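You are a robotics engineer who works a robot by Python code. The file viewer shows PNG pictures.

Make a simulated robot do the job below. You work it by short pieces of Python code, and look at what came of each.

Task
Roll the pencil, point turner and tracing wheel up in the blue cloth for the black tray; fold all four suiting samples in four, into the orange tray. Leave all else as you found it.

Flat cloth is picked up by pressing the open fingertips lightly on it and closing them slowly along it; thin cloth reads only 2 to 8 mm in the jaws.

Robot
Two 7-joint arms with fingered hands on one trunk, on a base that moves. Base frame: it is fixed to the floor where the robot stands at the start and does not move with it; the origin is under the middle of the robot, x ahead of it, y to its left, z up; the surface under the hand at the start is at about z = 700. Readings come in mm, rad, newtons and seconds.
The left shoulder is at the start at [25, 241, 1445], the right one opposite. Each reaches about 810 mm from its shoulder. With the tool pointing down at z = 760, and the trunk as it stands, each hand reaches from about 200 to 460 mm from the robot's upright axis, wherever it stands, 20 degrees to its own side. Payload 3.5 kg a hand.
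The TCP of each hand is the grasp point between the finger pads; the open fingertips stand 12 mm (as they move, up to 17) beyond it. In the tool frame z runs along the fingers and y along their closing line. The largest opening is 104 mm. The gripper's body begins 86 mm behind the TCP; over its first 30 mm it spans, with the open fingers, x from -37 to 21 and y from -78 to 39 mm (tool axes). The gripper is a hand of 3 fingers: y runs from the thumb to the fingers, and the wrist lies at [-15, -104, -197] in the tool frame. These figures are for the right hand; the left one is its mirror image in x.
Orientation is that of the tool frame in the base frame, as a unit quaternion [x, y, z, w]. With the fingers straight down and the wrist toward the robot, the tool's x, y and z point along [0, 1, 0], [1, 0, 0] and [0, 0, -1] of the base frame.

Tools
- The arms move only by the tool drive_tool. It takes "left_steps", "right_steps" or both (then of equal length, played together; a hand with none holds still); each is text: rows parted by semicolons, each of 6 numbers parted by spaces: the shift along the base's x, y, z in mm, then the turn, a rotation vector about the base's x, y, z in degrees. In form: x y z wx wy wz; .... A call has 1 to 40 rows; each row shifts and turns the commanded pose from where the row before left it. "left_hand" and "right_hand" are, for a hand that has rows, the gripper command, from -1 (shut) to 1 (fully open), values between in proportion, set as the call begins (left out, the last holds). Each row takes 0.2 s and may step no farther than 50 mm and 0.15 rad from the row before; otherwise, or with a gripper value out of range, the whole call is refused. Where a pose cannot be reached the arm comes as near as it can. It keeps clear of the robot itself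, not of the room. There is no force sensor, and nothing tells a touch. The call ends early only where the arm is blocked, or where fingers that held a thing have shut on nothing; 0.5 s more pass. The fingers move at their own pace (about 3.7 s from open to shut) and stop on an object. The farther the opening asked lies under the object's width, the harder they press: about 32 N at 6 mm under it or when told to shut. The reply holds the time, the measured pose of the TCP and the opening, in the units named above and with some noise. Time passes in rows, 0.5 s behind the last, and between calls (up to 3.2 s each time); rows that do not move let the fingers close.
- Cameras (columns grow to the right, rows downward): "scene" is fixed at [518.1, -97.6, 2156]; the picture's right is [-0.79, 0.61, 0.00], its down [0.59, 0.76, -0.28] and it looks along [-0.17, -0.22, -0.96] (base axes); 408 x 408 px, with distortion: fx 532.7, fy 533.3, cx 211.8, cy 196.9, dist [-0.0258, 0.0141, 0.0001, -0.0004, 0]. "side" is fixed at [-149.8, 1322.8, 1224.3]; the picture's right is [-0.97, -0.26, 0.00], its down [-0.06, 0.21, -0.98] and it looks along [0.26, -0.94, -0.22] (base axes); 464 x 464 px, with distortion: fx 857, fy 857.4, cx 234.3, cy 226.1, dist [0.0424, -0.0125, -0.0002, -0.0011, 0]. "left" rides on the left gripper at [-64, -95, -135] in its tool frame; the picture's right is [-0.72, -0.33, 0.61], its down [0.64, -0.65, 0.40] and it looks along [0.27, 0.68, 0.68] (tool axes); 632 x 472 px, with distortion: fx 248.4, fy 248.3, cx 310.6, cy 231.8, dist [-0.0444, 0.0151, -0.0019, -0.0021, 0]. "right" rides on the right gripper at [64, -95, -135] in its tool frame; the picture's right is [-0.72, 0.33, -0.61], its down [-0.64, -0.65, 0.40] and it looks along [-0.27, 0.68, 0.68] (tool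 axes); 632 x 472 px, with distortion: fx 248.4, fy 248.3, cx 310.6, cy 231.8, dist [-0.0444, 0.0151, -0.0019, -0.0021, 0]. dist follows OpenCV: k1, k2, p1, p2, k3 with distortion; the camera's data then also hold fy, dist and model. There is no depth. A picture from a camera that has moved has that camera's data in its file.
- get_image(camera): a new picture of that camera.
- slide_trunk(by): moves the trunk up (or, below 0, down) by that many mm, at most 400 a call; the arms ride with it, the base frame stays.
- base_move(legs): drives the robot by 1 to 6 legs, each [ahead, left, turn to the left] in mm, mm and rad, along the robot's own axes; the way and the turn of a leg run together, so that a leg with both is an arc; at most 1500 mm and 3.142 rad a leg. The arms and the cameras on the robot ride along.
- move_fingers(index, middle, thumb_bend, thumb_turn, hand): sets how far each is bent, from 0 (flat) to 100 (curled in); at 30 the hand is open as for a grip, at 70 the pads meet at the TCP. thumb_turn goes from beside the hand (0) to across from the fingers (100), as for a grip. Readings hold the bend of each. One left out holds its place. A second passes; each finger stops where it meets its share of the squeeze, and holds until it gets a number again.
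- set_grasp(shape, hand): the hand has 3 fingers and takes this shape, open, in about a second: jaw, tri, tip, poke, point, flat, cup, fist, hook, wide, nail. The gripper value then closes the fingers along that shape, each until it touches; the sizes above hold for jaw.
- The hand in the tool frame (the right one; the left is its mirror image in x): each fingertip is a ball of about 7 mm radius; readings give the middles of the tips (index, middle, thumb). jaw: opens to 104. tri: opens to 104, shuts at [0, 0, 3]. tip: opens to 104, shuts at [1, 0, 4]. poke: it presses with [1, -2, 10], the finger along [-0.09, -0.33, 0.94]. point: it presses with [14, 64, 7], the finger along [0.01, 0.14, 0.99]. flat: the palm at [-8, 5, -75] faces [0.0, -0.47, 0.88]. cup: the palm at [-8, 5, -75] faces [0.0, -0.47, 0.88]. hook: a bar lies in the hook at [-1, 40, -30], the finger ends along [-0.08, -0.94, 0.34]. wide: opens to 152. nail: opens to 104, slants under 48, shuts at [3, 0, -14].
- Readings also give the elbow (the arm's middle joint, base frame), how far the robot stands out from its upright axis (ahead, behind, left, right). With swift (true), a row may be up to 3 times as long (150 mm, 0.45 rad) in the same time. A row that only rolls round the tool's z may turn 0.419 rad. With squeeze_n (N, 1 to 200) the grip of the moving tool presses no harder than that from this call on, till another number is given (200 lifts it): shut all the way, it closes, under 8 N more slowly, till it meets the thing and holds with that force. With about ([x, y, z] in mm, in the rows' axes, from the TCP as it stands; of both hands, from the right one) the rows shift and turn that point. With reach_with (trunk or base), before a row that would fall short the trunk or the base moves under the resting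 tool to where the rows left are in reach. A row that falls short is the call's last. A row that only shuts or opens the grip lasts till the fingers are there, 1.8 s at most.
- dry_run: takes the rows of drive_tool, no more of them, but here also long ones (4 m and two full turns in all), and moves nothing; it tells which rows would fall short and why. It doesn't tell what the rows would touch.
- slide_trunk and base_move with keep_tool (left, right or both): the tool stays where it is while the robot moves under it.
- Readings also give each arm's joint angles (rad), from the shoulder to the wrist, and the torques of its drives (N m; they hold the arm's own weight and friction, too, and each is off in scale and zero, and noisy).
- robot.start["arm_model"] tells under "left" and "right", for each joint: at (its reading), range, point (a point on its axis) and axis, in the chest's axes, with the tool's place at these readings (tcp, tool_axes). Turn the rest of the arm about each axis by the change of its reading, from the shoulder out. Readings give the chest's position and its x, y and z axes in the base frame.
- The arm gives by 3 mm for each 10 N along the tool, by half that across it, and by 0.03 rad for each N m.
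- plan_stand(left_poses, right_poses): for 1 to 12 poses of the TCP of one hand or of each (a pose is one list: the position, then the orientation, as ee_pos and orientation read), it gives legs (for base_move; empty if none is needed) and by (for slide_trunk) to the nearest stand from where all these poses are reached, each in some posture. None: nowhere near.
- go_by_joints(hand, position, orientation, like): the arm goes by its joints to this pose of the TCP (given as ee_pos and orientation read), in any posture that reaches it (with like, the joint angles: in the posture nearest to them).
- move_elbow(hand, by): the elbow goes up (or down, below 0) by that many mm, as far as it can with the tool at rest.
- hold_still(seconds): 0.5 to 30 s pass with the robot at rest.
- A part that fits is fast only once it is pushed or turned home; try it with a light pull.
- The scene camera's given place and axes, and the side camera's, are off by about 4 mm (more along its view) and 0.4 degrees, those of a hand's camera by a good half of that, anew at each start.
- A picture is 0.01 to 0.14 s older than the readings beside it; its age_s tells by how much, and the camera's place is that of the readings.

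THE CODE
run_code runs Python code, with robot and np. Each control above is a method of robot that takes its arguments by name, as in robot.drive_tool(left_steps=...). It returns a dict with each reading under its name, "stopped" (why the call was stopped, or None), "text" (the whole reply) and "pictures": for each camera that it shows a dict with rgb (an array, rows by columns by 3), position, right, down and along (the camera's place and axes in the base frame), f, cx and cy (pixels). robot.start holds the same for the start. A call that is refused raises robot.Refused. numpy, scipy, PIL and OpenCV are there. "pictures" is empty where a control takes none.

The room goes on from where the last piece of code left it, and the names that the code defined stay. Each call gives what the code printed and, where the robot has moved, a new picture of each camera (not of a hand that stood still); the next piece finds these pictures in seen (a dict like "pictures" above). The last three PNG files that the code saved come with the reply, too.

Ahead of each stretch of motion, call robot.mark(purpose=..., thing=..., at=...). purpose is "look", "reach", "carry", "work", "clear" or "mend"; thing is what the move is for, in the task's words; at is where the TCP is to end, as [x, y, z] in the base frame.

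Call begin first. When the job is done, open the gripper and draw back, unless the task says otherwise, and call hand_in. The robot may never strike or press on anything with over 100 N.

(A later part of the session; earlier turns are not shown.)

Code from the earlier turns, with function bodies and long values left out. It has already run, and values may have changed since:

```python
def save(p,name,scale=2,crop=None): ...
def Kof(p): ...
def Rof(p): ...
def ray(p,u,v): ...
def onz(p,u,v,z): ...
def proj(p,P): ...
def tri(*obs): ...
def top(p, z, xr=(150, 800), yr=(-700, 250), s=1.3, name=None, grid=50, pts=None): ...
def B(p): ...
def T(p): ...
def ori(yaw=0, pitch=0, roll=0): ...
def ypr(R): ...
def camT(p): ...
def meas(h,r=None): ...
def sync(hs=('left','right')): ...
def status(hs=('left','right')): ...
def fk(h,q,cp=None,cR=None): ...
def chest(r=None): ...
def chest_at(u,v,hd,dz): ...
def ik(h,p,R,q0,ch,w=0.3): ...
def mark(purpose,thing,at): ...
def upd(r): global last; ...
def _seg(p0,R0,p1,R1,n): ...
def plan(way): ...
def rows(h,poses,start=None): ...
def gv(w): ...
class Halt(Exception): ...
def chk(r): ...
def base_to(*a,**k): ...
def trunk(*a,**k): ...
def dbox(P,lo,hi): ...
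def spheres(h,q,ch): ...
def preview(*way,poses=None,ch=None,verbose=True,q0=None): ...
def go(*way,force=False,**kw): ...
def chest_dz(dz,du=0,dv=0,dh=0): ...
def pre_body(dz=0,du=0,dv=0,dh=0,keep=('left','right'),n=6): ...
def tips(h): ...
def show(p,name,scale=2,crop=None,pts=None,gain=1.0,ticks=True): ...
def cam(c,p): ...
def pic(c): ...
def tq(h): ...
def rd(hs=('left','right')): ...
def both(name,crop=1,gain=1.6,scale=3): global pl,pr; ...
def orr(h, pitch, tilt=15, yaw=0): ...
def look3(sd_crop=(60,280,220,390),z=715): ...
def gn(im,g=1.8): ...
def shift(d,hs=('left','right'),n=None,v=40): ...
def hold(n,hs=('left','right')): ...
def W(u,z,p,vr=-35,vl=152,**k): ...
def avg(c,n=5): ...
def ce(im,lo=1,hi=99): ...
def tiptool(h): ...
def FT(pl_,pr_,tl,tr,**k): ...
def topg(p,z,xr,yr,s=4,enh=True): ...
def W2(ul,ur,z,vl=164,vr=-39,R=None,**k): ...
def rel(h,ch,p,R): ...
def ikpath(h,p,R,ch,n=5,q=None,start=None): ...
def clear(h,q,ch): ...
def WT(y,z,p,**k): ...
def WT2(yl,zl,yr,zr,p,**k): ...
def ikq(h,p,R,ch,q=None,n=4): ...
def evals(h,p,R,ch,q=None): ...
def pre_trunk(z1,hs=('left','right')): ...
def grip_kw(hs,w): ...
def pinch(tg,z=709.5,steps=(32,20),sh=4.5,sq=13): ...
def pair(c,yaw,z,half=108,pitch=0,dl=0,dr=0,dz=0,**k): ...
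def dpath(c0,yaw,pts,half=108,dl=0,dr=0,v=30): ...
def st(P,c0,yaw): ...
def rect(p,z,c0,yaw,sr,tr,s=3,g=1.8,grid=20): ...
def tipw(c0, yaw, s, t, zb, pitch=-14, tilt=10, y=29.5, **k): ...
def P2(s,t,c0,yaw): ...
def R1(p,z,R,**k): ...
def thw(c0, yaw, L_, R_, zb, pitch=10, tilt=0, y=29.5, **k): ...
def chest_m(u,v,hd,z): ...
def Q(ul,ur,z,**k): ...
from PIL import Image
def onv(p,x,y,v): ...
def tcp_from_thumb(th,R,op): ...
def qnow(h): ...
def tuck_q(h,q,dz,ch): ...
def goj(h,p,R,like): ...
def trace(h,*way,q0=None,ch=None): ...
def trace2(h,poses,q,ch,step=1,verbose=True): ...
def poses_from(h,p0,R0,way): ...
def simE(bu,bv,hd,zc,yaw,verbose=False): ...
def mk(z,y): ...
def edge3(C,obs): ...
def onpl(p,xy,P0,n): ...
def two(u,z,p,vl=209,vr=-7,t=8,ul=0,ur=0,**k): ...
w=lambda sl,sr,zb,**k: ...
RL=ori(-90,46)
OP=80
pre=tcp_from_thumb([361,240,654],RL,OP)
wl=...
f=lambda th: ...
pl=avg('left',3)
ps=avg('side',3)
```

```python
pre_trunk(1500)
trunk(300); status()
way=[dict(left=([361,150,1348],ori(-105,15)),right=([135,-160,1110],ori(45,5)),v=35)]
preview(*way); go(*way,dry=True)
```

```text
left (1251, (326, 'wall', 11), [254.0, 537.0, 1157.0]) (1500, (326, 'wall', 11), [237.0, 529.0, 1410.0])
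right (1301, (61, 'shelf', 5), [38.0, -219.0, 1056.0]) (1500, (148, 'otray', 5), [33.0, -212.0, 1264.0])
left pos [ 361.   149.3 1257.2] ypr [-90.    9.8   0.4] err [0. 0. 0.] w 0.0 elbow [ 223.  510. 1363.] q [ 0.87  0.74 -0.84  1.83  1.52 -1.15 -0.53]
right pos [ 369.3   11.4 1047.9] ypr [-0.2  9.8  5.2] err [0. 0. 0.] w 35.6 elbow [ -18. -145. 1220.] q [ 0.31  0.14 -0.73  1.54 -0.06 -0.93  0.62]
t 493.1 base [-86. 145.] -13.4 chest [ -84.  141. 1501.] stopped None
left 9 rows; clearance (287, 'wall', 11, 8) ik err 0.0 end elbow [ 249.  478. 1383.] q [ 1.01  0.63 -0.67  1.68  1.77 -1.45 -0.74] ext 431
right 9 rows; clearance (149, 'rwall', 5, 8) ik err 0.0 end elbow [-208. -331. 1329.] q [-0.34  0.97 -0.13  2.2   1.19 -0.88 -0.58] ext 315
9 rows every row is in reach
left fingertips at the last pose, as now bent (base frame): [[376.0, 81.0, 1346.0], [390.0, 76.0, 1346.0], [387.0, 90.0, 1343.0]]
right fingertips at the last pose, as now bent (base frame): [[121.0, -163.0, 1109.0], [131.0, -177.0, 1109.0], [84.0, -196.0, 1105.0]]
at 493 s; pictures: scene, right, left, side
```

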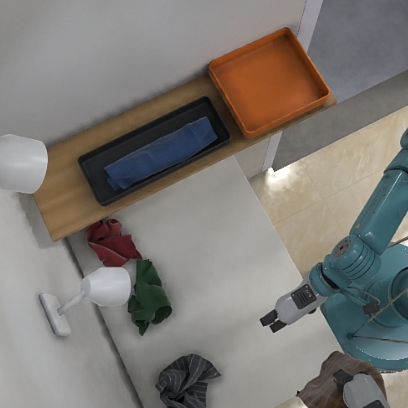

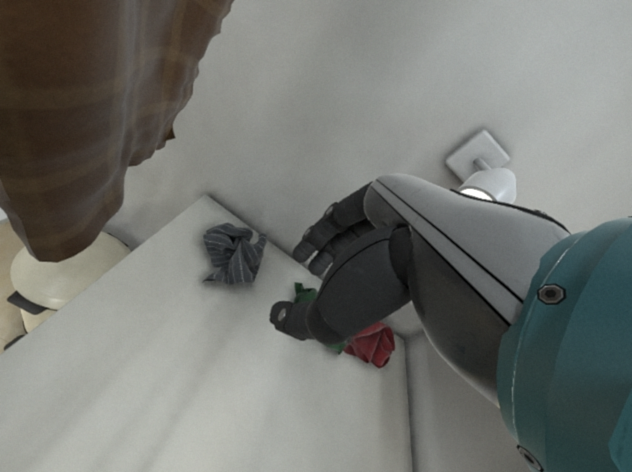

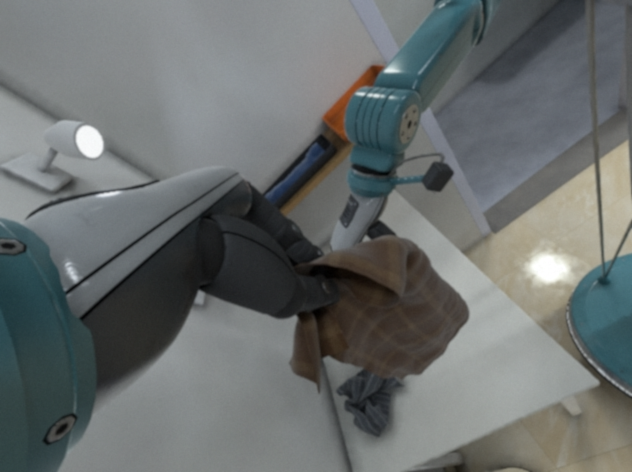

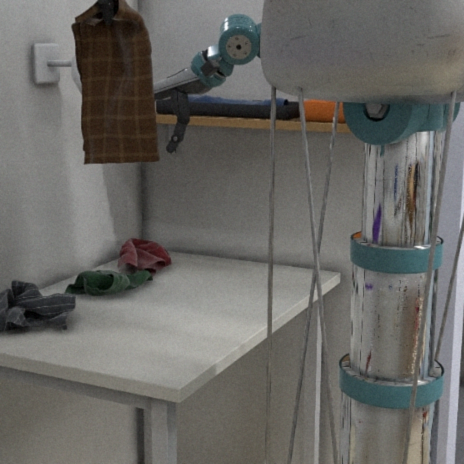

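```python
go(*way); status()
base_to(-20,-20,-80); status()
upd(robot.hold_still(seconds=1.5))
pl=avg('left',3); pr=avg('right',3); pc=avg('scene',3)
show(pl,'l.png',2,gain=1.4); show(pr,'r.png',2,gain=1.4)
```

```text
left pos [ 360.8  150.8 1348.9] ypr [-104.9   14.9   -0.3] err [-0.2  0.8  0.9] w 0.0 elbow [ 250.  486. 1394.] q [ 1.05  0.67 -0.75  1.67  1.82 -1.4  -0.75]
right pos [ 135.3 -160.3 1110.2] ypr [45.1  5.4 -0.3] err [ 0.3 -0.3  0.2] w 35.6 elbow [-156. -387. 1420.] q [ 0.17  1.36 -0.87  2.2   1.17 -0.45 -0.31]
t 495.5 base [-86. 145.] -13.4 chest [ -84.  141. 1501.] stopped None
left pos [ 162.8 -430.1 1349.1] ypr [-171.7   14.9   -0.3] err [0. 0. 0.] w 0.0 elbow [ 429. -197. 1394.] q [ 1.05  0.67 -0.75  1.68  1.82 -1.4  -0.75]
right pos [-210.4 -345.  1110.5] ypr [-21.8   5.3  -0.2] err [0. 0. 0.] w 35.6 elbow [-534. -166. 1419.] q [ 0.17  1.36 -0.87  2.2   1.17 -0.45 -0.31]
t 499.2 base [-23. -20.] -80.4 chest [ -20.  -25. 1501.] stopped None
at 501 s; pictures: scene, right, left, side, l.png, r.png
```

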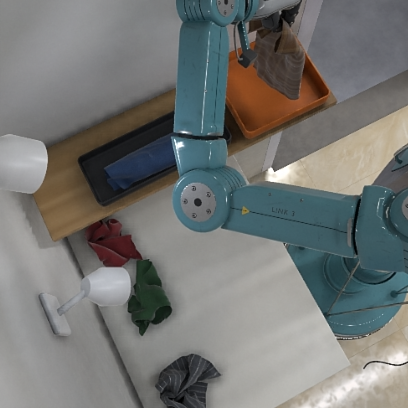

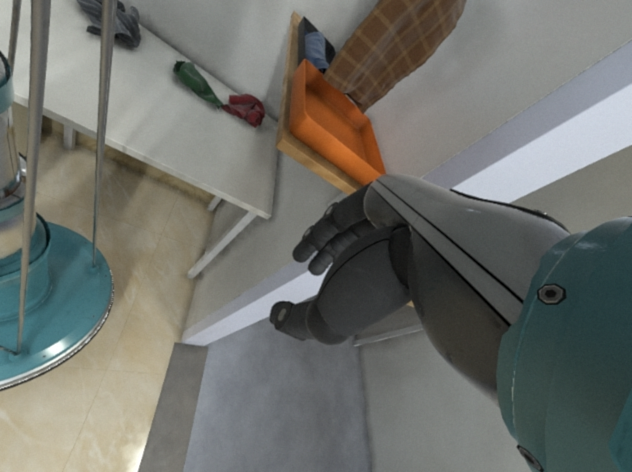

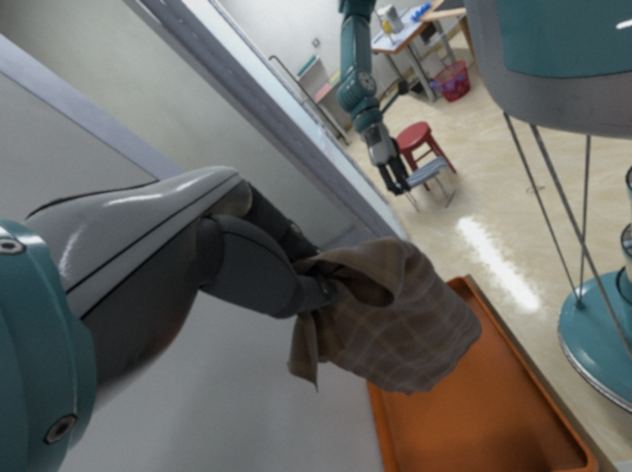

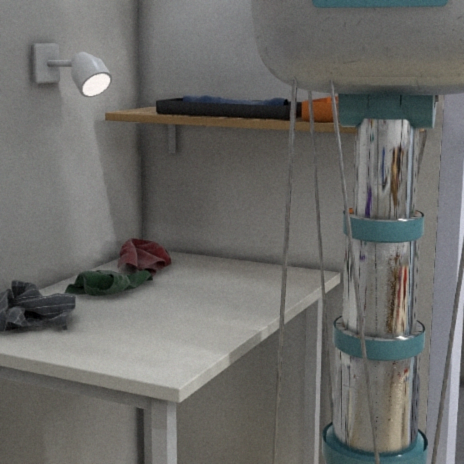

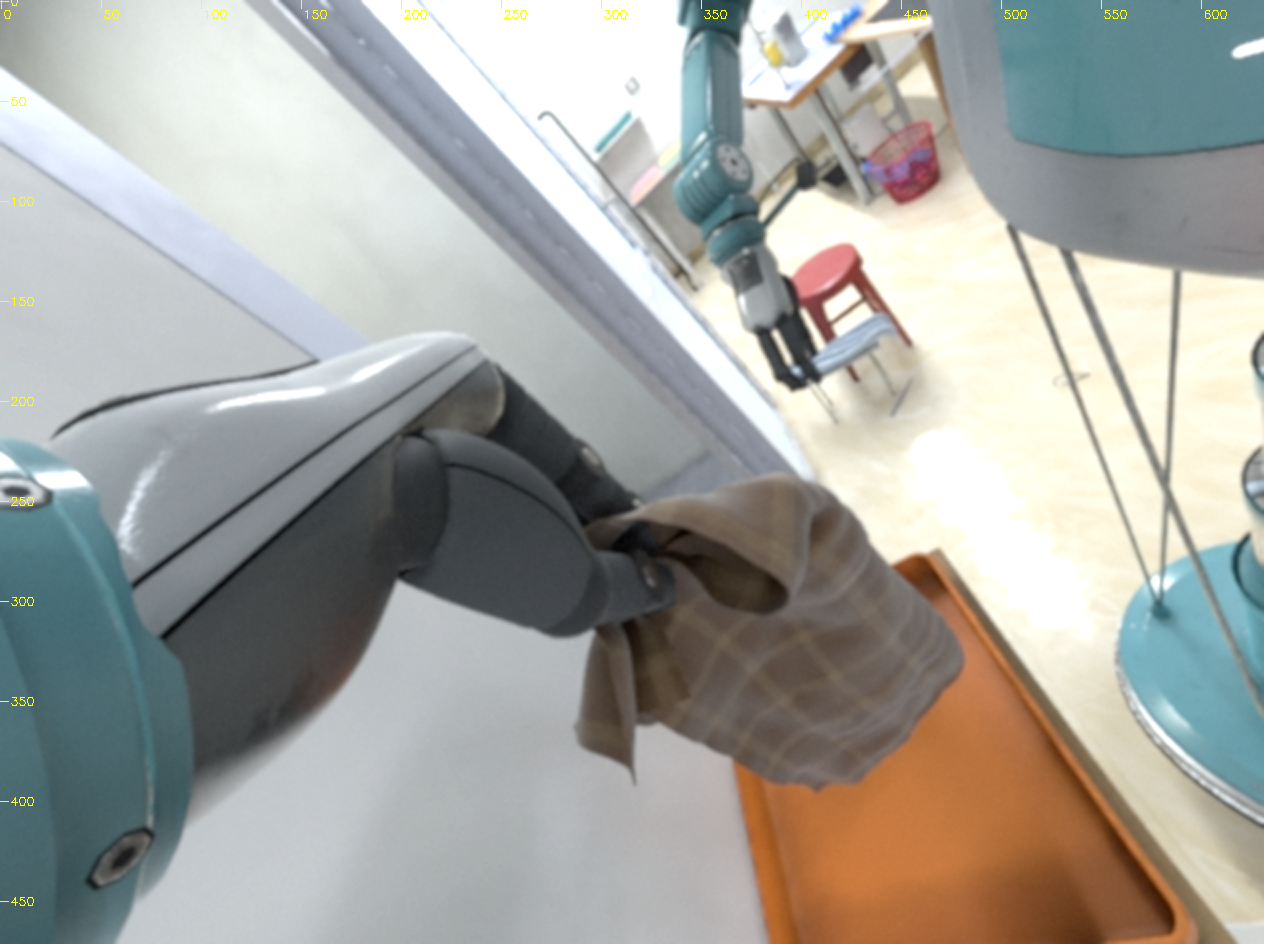

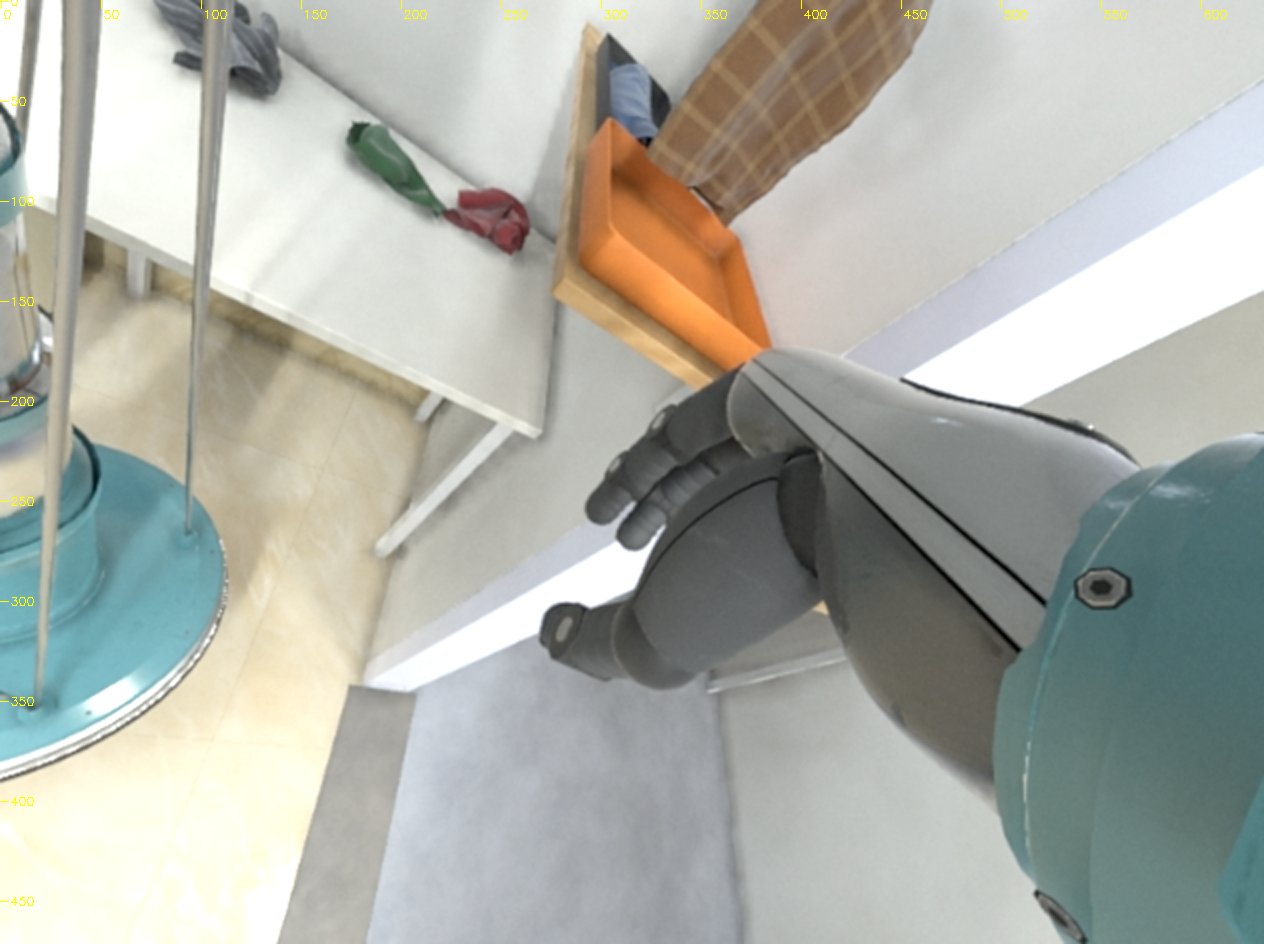

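```python
pc=avg('scene',6); pr=avg('right',5); pl=avg('left',5)
show(pc,'c.png',7,(205,0,345,145),gain=1.4); show(pr,'r.png',7,(275,20,415,160),gain=1.4)
a=rect(pl,1100,(0,0),0,(30,270),(-575,-345),3,1.3); b=rect(pc,1100,(0,0),0,(30,270),(-575,-345),3,1.3)
Image.fromarray(np.hstack([np.array(a),np.array(b)])).save('t.png')
```

```text
at 501 s; pictures: c.png, r.png, t.png
```

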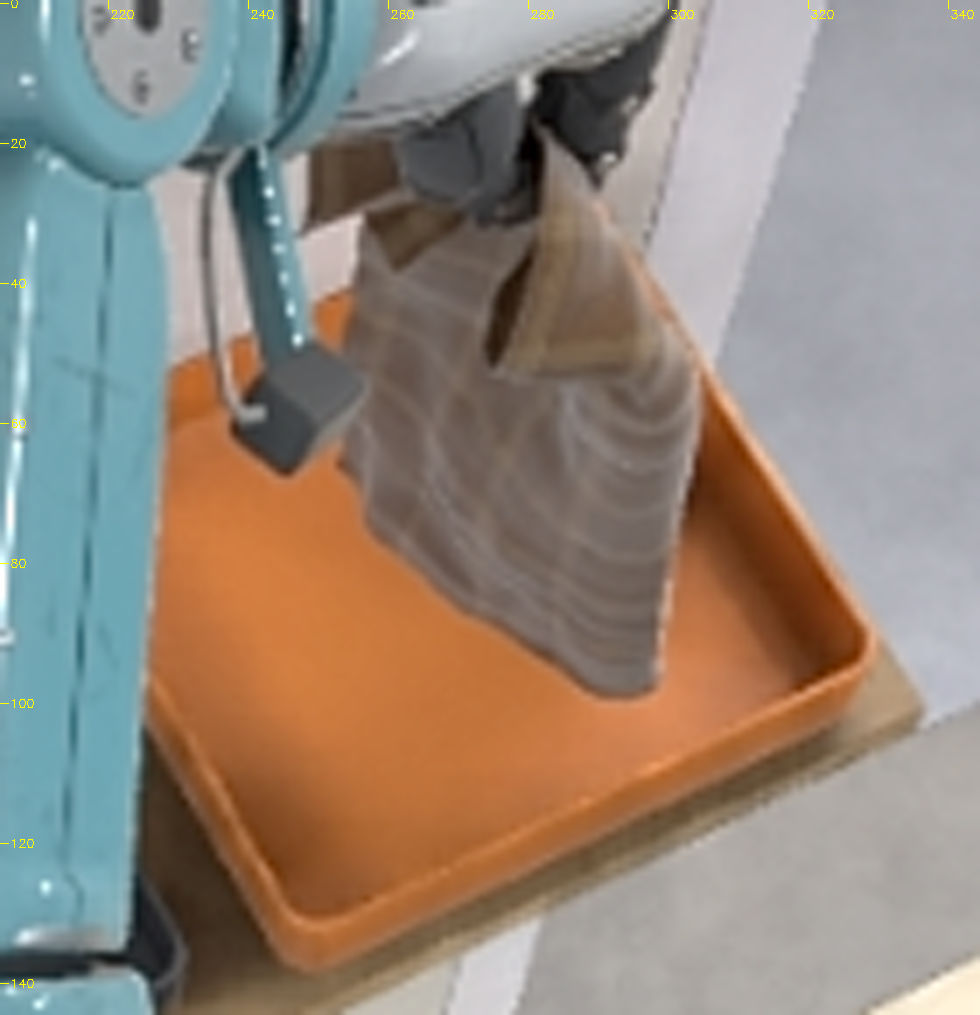

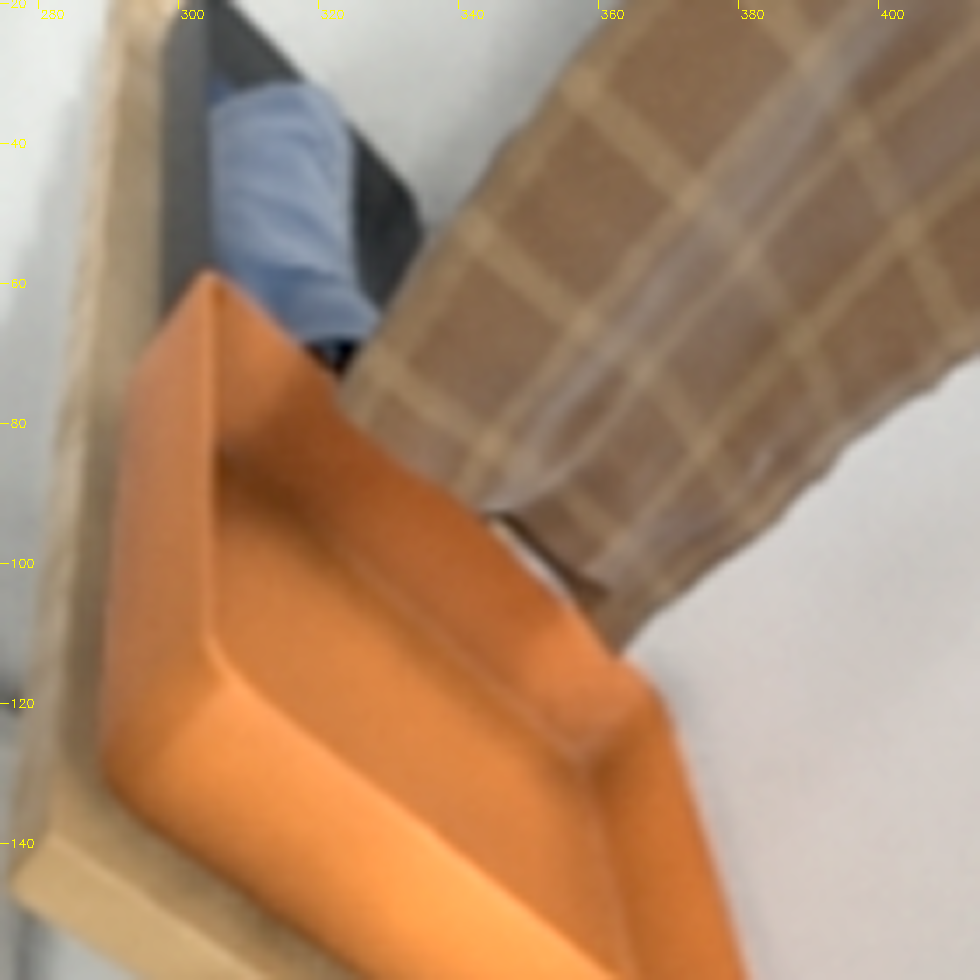

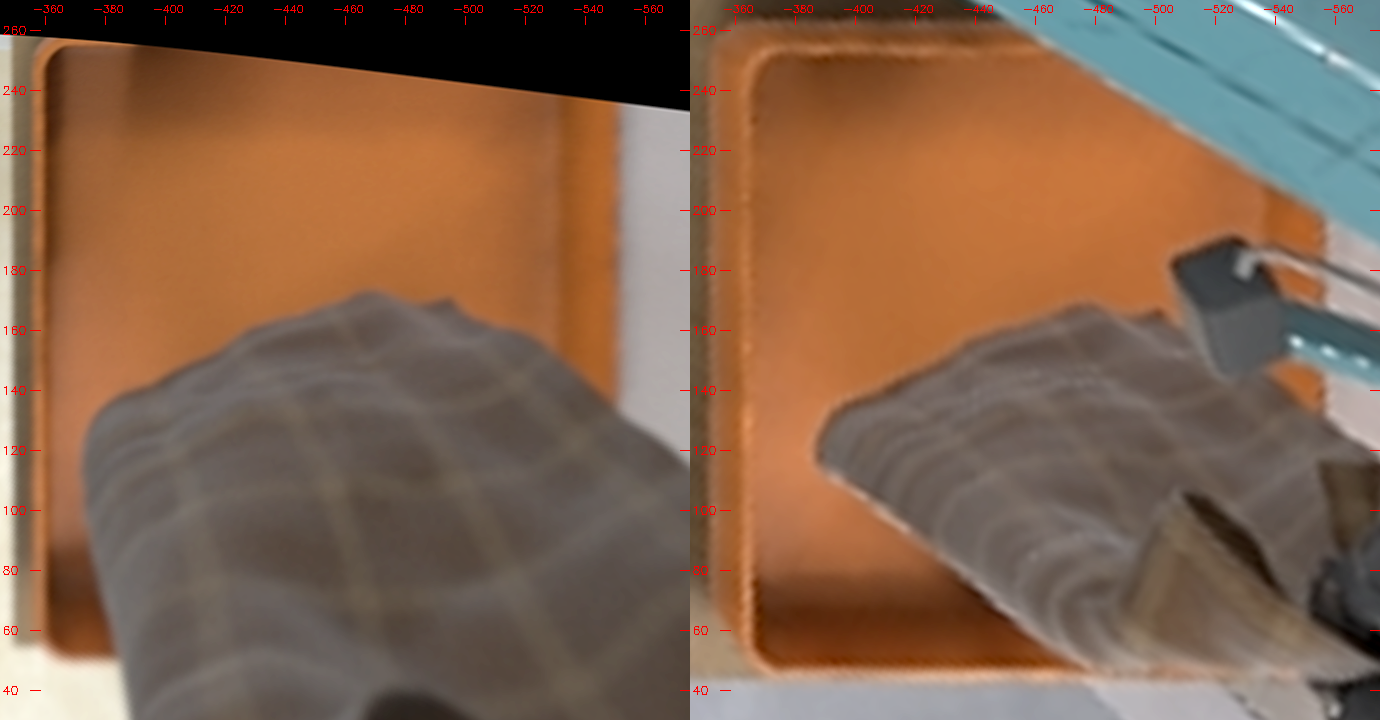

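```python
print(tri((pc,297,99),(pr,323,77)), tri((pc,253,66),(pr,362.5,113)))
mark('work','brown suiting sample (second fold, in the orange tray)',(125,-455,1090))
E1=[(105,1335,15,-189,-450),(98,1300,15,-190,-452),(108,1278,15,-190,-452),(140,1252,18,-187,-453),(195,1222,20,-183,-455),(228,1200,18,-180,-455),(240,1170,10,-180,-455)]
way=[dict(left=([u,v,z],ori(y,p)),v=(22 if i<1 else 15)) for i,(u,z,p,y,v) in enumerate(E1)]
preview(*way); go(*way[:2]); upd(robot.hold_still(seconds=1)); 
pc=avg('scene',3); pl=avg('left',3)
a=rect(pl,1070,(0,0),0,(30,270),(-575,-345),3,1.3); b=rect(pc,1070,(0,0),0,(30,270),(-575,-345),3,1.3)
Image.fromarray(np.hstack([np.array(a),np.array(b)])).save('t.png')
```

```text
(array([ 130. , -376.6, 1128.5]), [0.9, 0.9]) (array([ 172.3, -492.6, 1119.1]), [0.5, 0.5])
left 22 rows; clearance (2, 'rwall', 11, 5) ik err 0.0 end elbow [ 414. -193. 1365.] q [ 0.96  0.63 -0.97  1.17  1.86 -1.4  -1.43] ext 516
Traceback (most recent call last):
  File "code212", line 5, in <module>
    preview(*way); go(*way[:2]); upd(robot.hold_still(seconds=1));
                   ~~^^^^^^^^^^
  File "code7", line 42, in go
    if w[0]<8 or e>6: raise Halt(f'precheck {h} {w} {e}')
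                      ^^^^^^^^^^^^^^^^^^^^^^^^^^^^^^^^^^^
Halt: precheck left (2, 'rwall', 11, 5) 1.2202645102670877e-05
at 501 s; pictures: none, as the robot has not moved
```

```python
E1=[(105,1335,12,-186,-446),(98,1300,12,-187,-448),(108,1278,12,-187,-449),(140,1252,16,-185,-450),(195,1222,18,-182,-452),(228,1200,16,-180,-453),(240,1170,10,-180,-453)]
way=[dict(left=([u,v,z],ori(y,p)),v=(22 if i<1 else 15)) for i,(u,z,p,y,v) in enumerate(E1)]
preview(*way); go(*way[:2]); upd(robot.hold_still(seconds=1)); 
pc=avg('scene',3); pl=avg('left',3)
a=rect(pl,1070,(0,0),0,(30,270),(-575,-345),3,1.3); b=rect(pc,1070,(0,0),0,(30,270),(-575,-345),3,1.3)
Image.fromarray(np.hstack([np.array(a),np.array(b)])).save('t.png')
```

```text
left 22 rows; clearance (14, 'rwall', 11, 6) ik err 0.0 end elbow [ 416. -192. 1365.] q [ 0.96  0.64 -0.97  1.18  1.86 -1.39 -1.43] ext 514
at 504 s; pictures: scene, left, side, t.png
```

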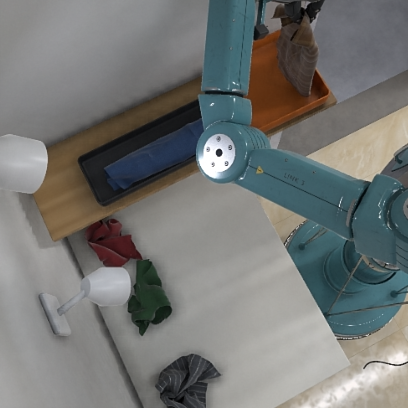

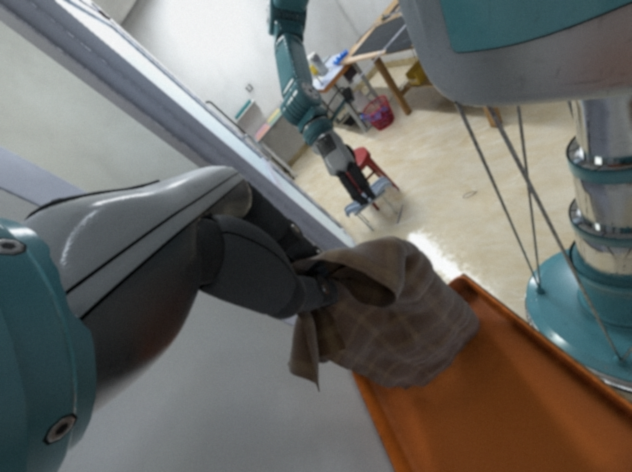

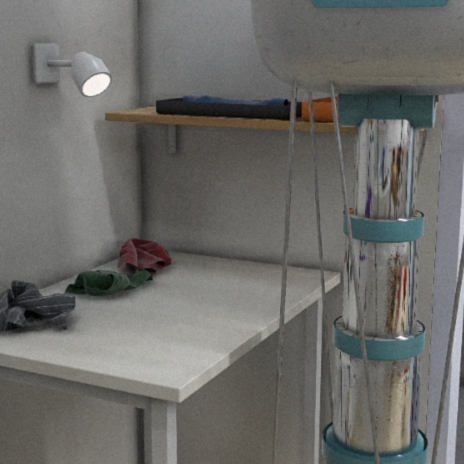

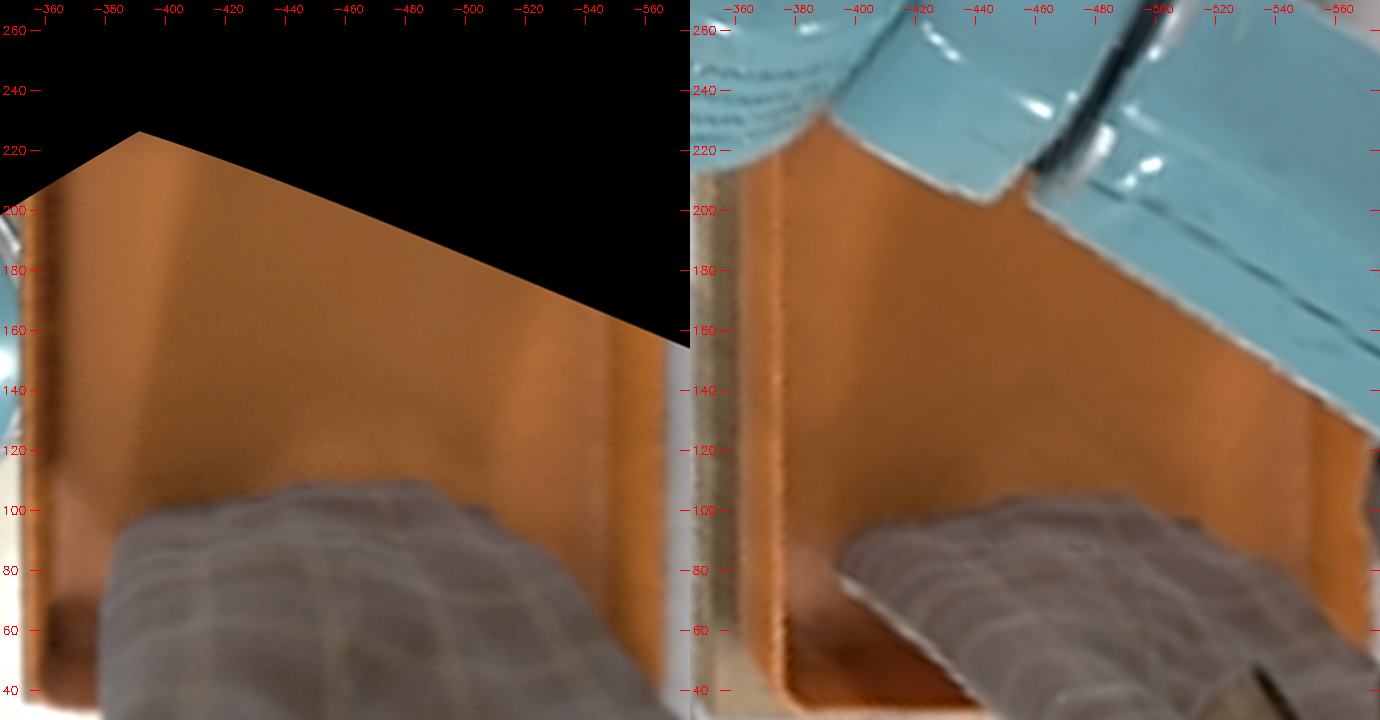

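```python
E1=[(114,1281,12,-187,-450),(148,1254,16,-185,-451),(198,1222,18,-182,-453),(228,1200,16,-180,-454),(240,1170,10,-180,-454)]
go(*[dict(left=([u,v,z],ori(y,p)),v=15) for u,z,p,y,v in E1]); status(['left'])
pc=avg('scene',3); pl=avg('left',4); pr=avg('right',4)
a=rect(pl,1067,(0,0),0,(30,270),(-575,-345),3,1.3); b=rect(pc,1067,(0,0),0,(30,270),(-575,-345),3,1.3)
Image.fromarray(np.hstack([np.array(a),np.array(b)])).save('t.png'); show(pl,'l.png',3,(230,130,560,440),gain=1.5); show(pr,'r.png',6,(275,0,445,160),gain=1.4)
```

```text
left pos [ 240.3 -453.6 1169.8] ypr [-1.799e+02  1.010e+01 -1.000e-01] err [ 0.3  0.4 -0.2] w 0.0 elbow [ 406. -190. 1351.] q [ 0.89  0.59 -0.83  1.17  1.76 -1.46 -1.42]
t 507.6 base [-23. -20.] -80.4 chest [ -20.  -25. 1502.] stopped None
at 508 s; pictures: scene, left, side, t.png, l.png, r.png
```

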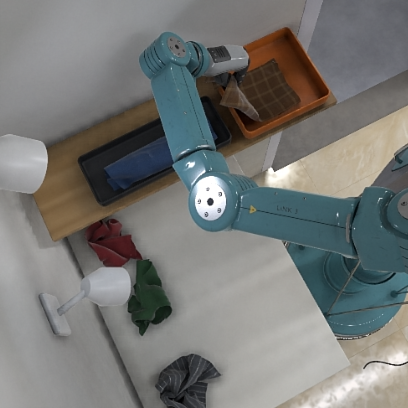

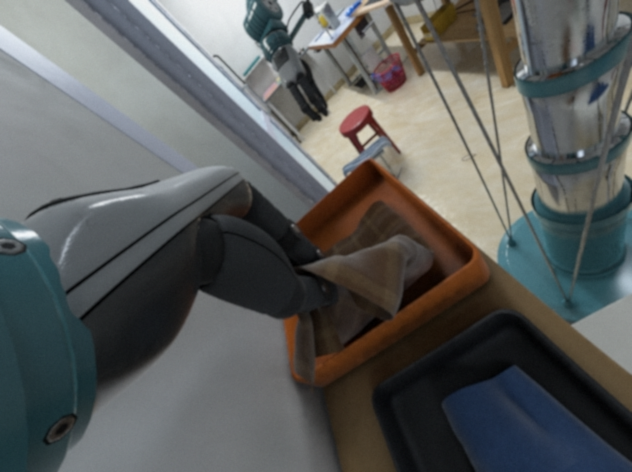

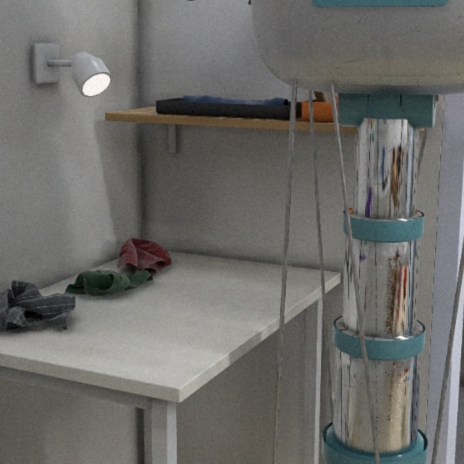

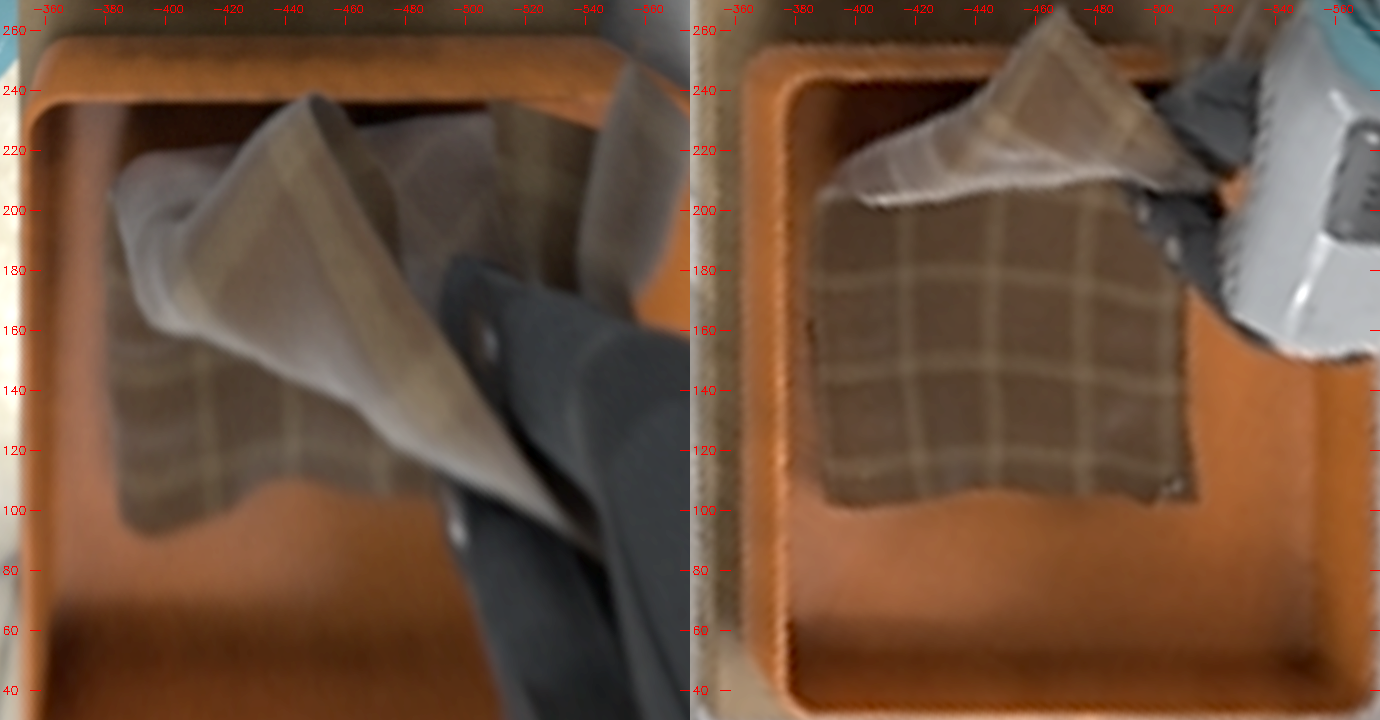

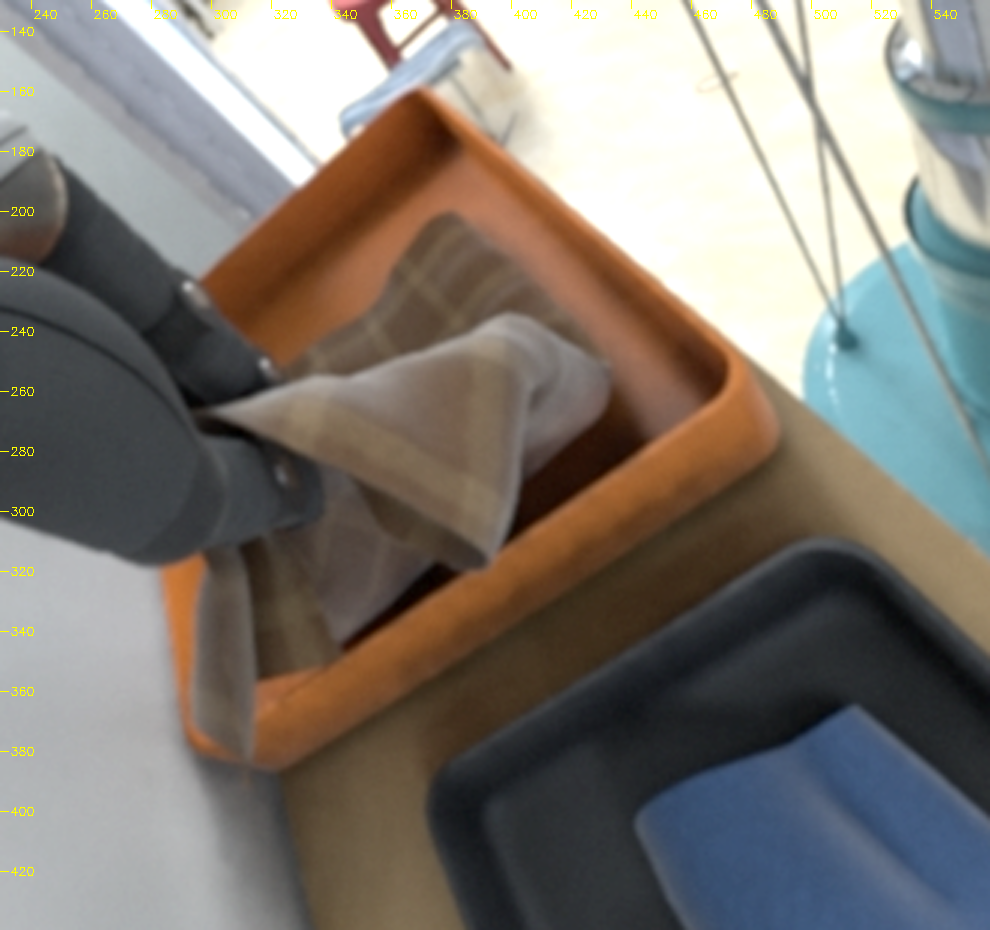

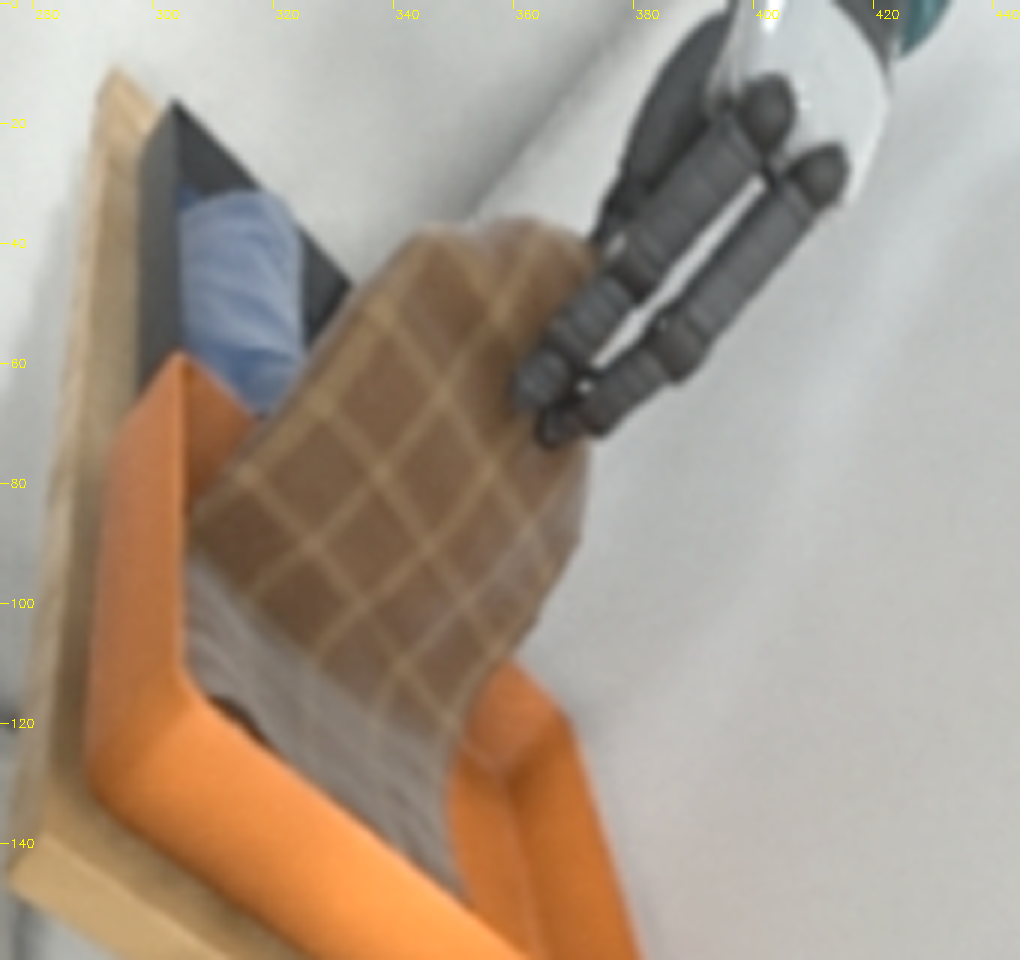

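```python
E2=[(215,1163,2,-452),(185,1146,-10,-450),(158,1123,-20,-448),(141,1103,-27,-447),(132,1091,-30,-446)]
way=[dict(left=([u,v,z],ori(-180,p)),v=16) for u,z,p,v in E2]
go(*way); status(['left'])
pc=avg('scene',3); pl=avg('left',4); pr=avg('right',4)
a=rect(pl,1072,(0,0),0,(30,270),(-575,-345),3,1.3); b=rect(pc,1072,(0,0),0,(30,270),(-575,-345),3,1.3)
Image.fromarray(np.hstack([np.array(a),np.array(b)])).save('t.png'); show(pl,'l.png',3,(200,130,560,470),gain=1.5); show(pr,'r.png',6,(275,0,445,160),gain=1.4)
```

```text
left pos [ 132.3 -445.4 1090.6] ypr [-179.9  -30.1   -0.3] err [ 0.3  0.6 -0.4] w 0.0 elbow [ 305. -250. 1346.] q [ 1.01  0.23 -1.3   1.25  1.09 -1.42 -0.78]
t 510.2 base [-23. -20.] -80.4 chest [ -20.  -25. 1502.] stopped None
at 510 s; pictures: scene, left, side, t.png, l.png, r.png
```

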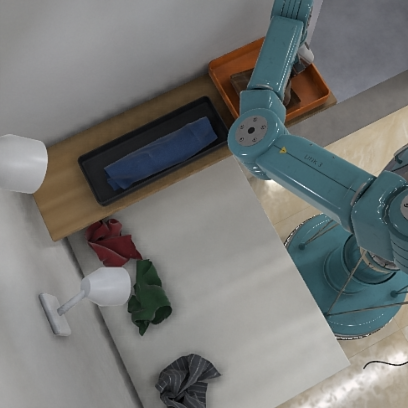

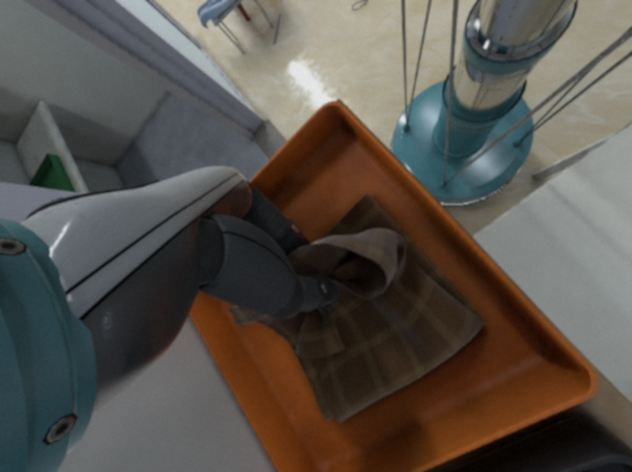

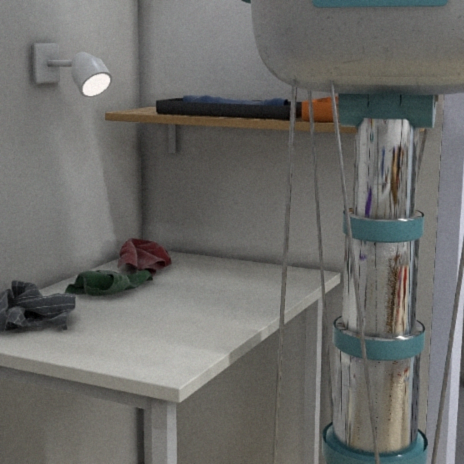

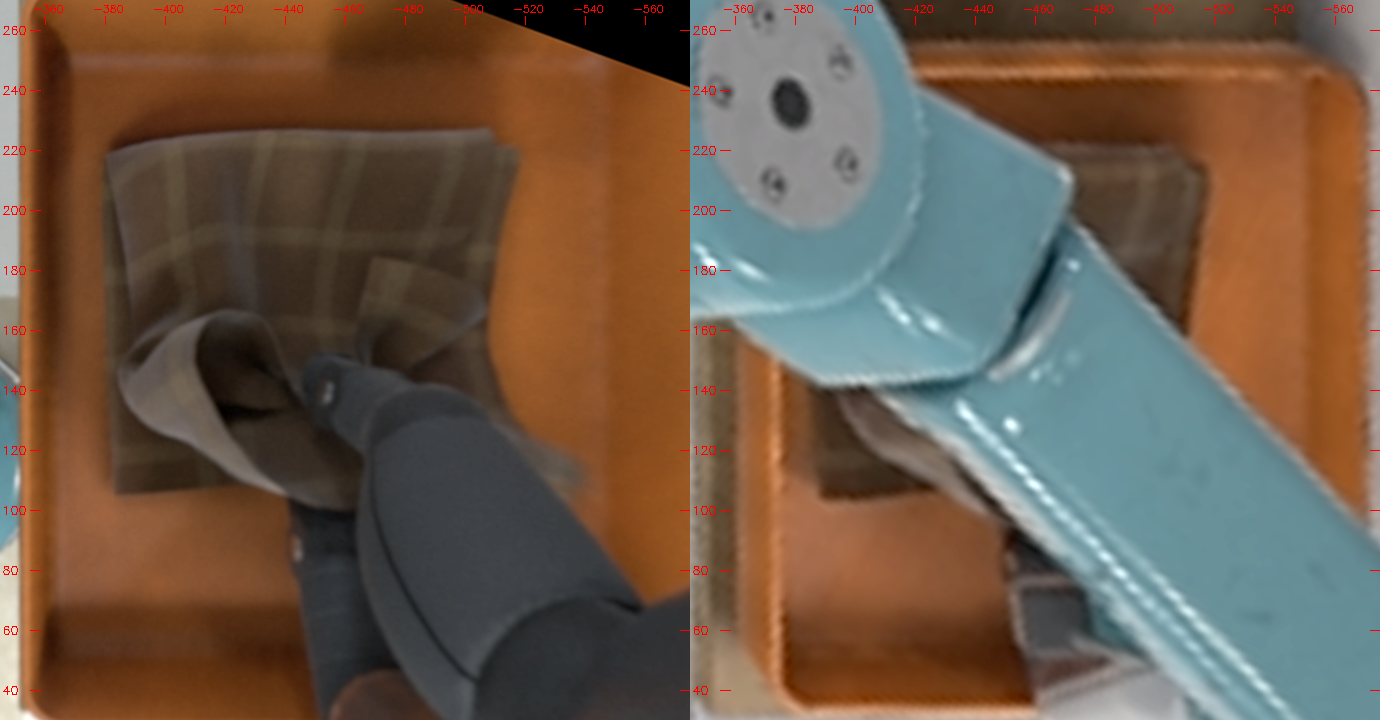

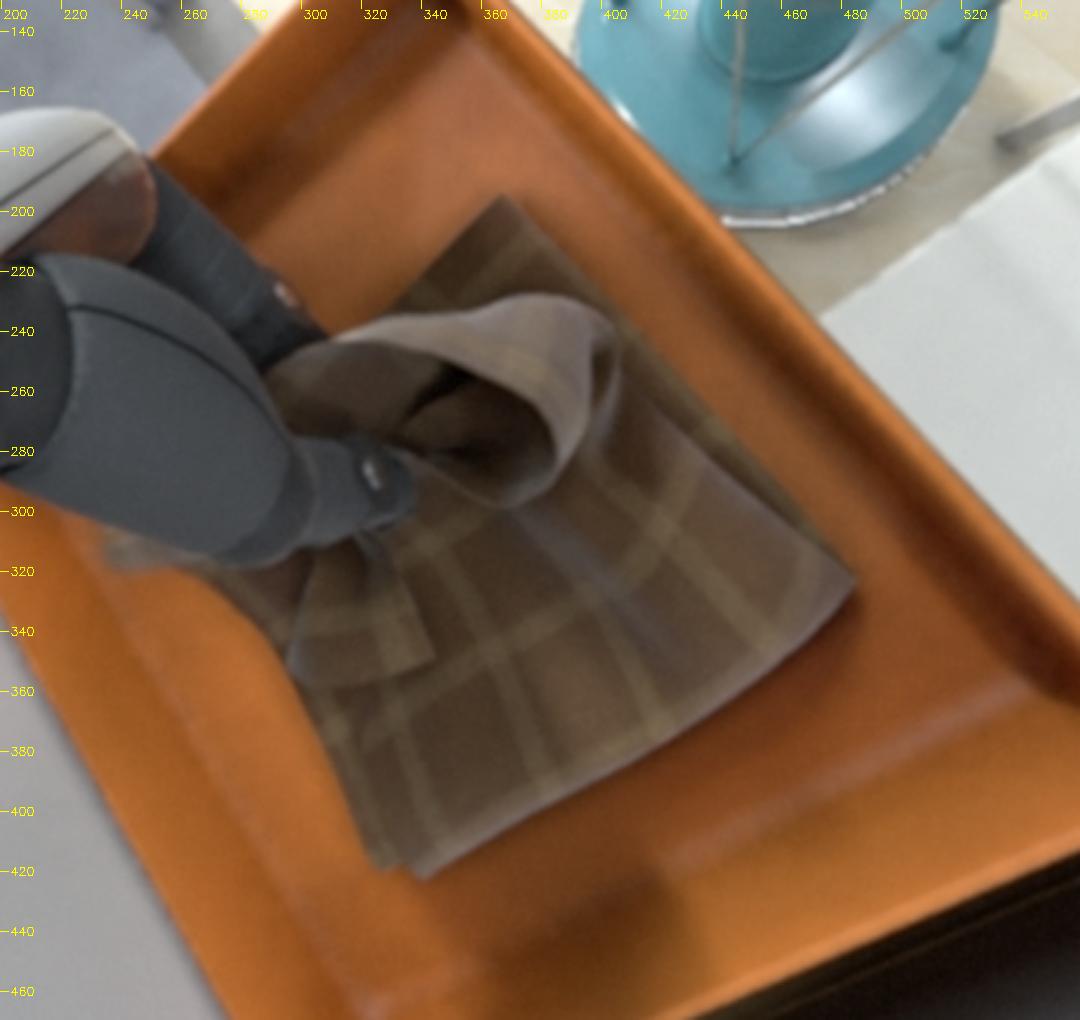

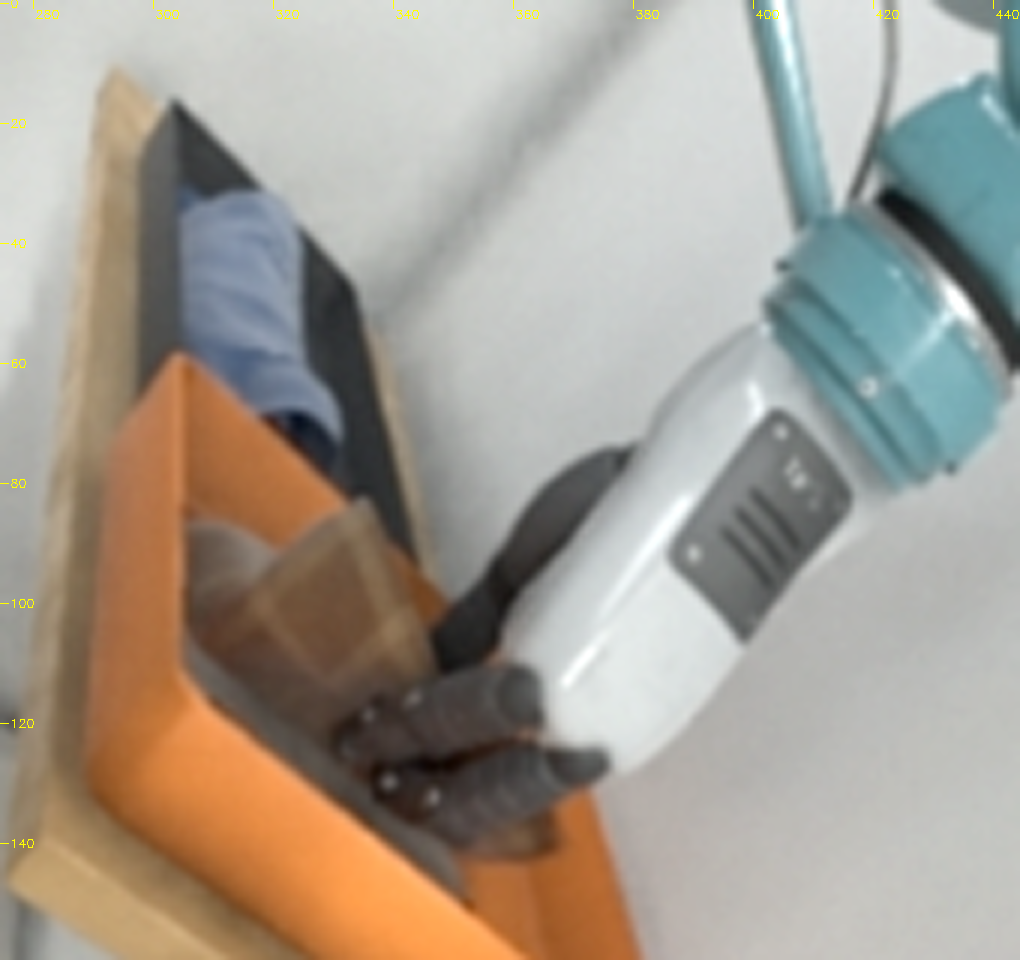

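```python
mark('clear','brown suiting sample',(122,-446,1100))
Rf=ori(-180,-28)
go(dict(left=([131,-446,1093],Rf),n=3),dict(left=([128,-446,1096],Rf),n=3),L=30); status(['left']); print(np.round(tips('left')))
pl=avg('left',4); pr=avg('right',4)
a=rect(pl,1072,(0,0),0,(30,270),(-575,-345),4,1.5)
Image.fromarray(np.array(a)).save('t.png'); show(pl,'l.png',3,(200,130,560,470),gain=1.6); show(pr,'r.png',6,(275,0,445,160),gain=1.4)
```

```text
left pos [ 128.2 -445.4 1095.8] ypr [-1.799e+02 -2.780e+01 -1.000e-01] err [ 0.2  0.6 -0.2] w 30.8 elbow [ 309. -248. 1346.] q [ 1.    0.24 -1.28  1.27  1.12 -1.42 -0.79]
t 512.0 base [-23. -20.] -80.4 chest [ -20.  -25. 1502.] stopped None
[[ 110. -439. 1083.]
 [ 111. -456. 1082.]
 [ 151. -445. 1104.]]
at 512 s; pictures: scene, left, side, t.png, l.png, r.png
```

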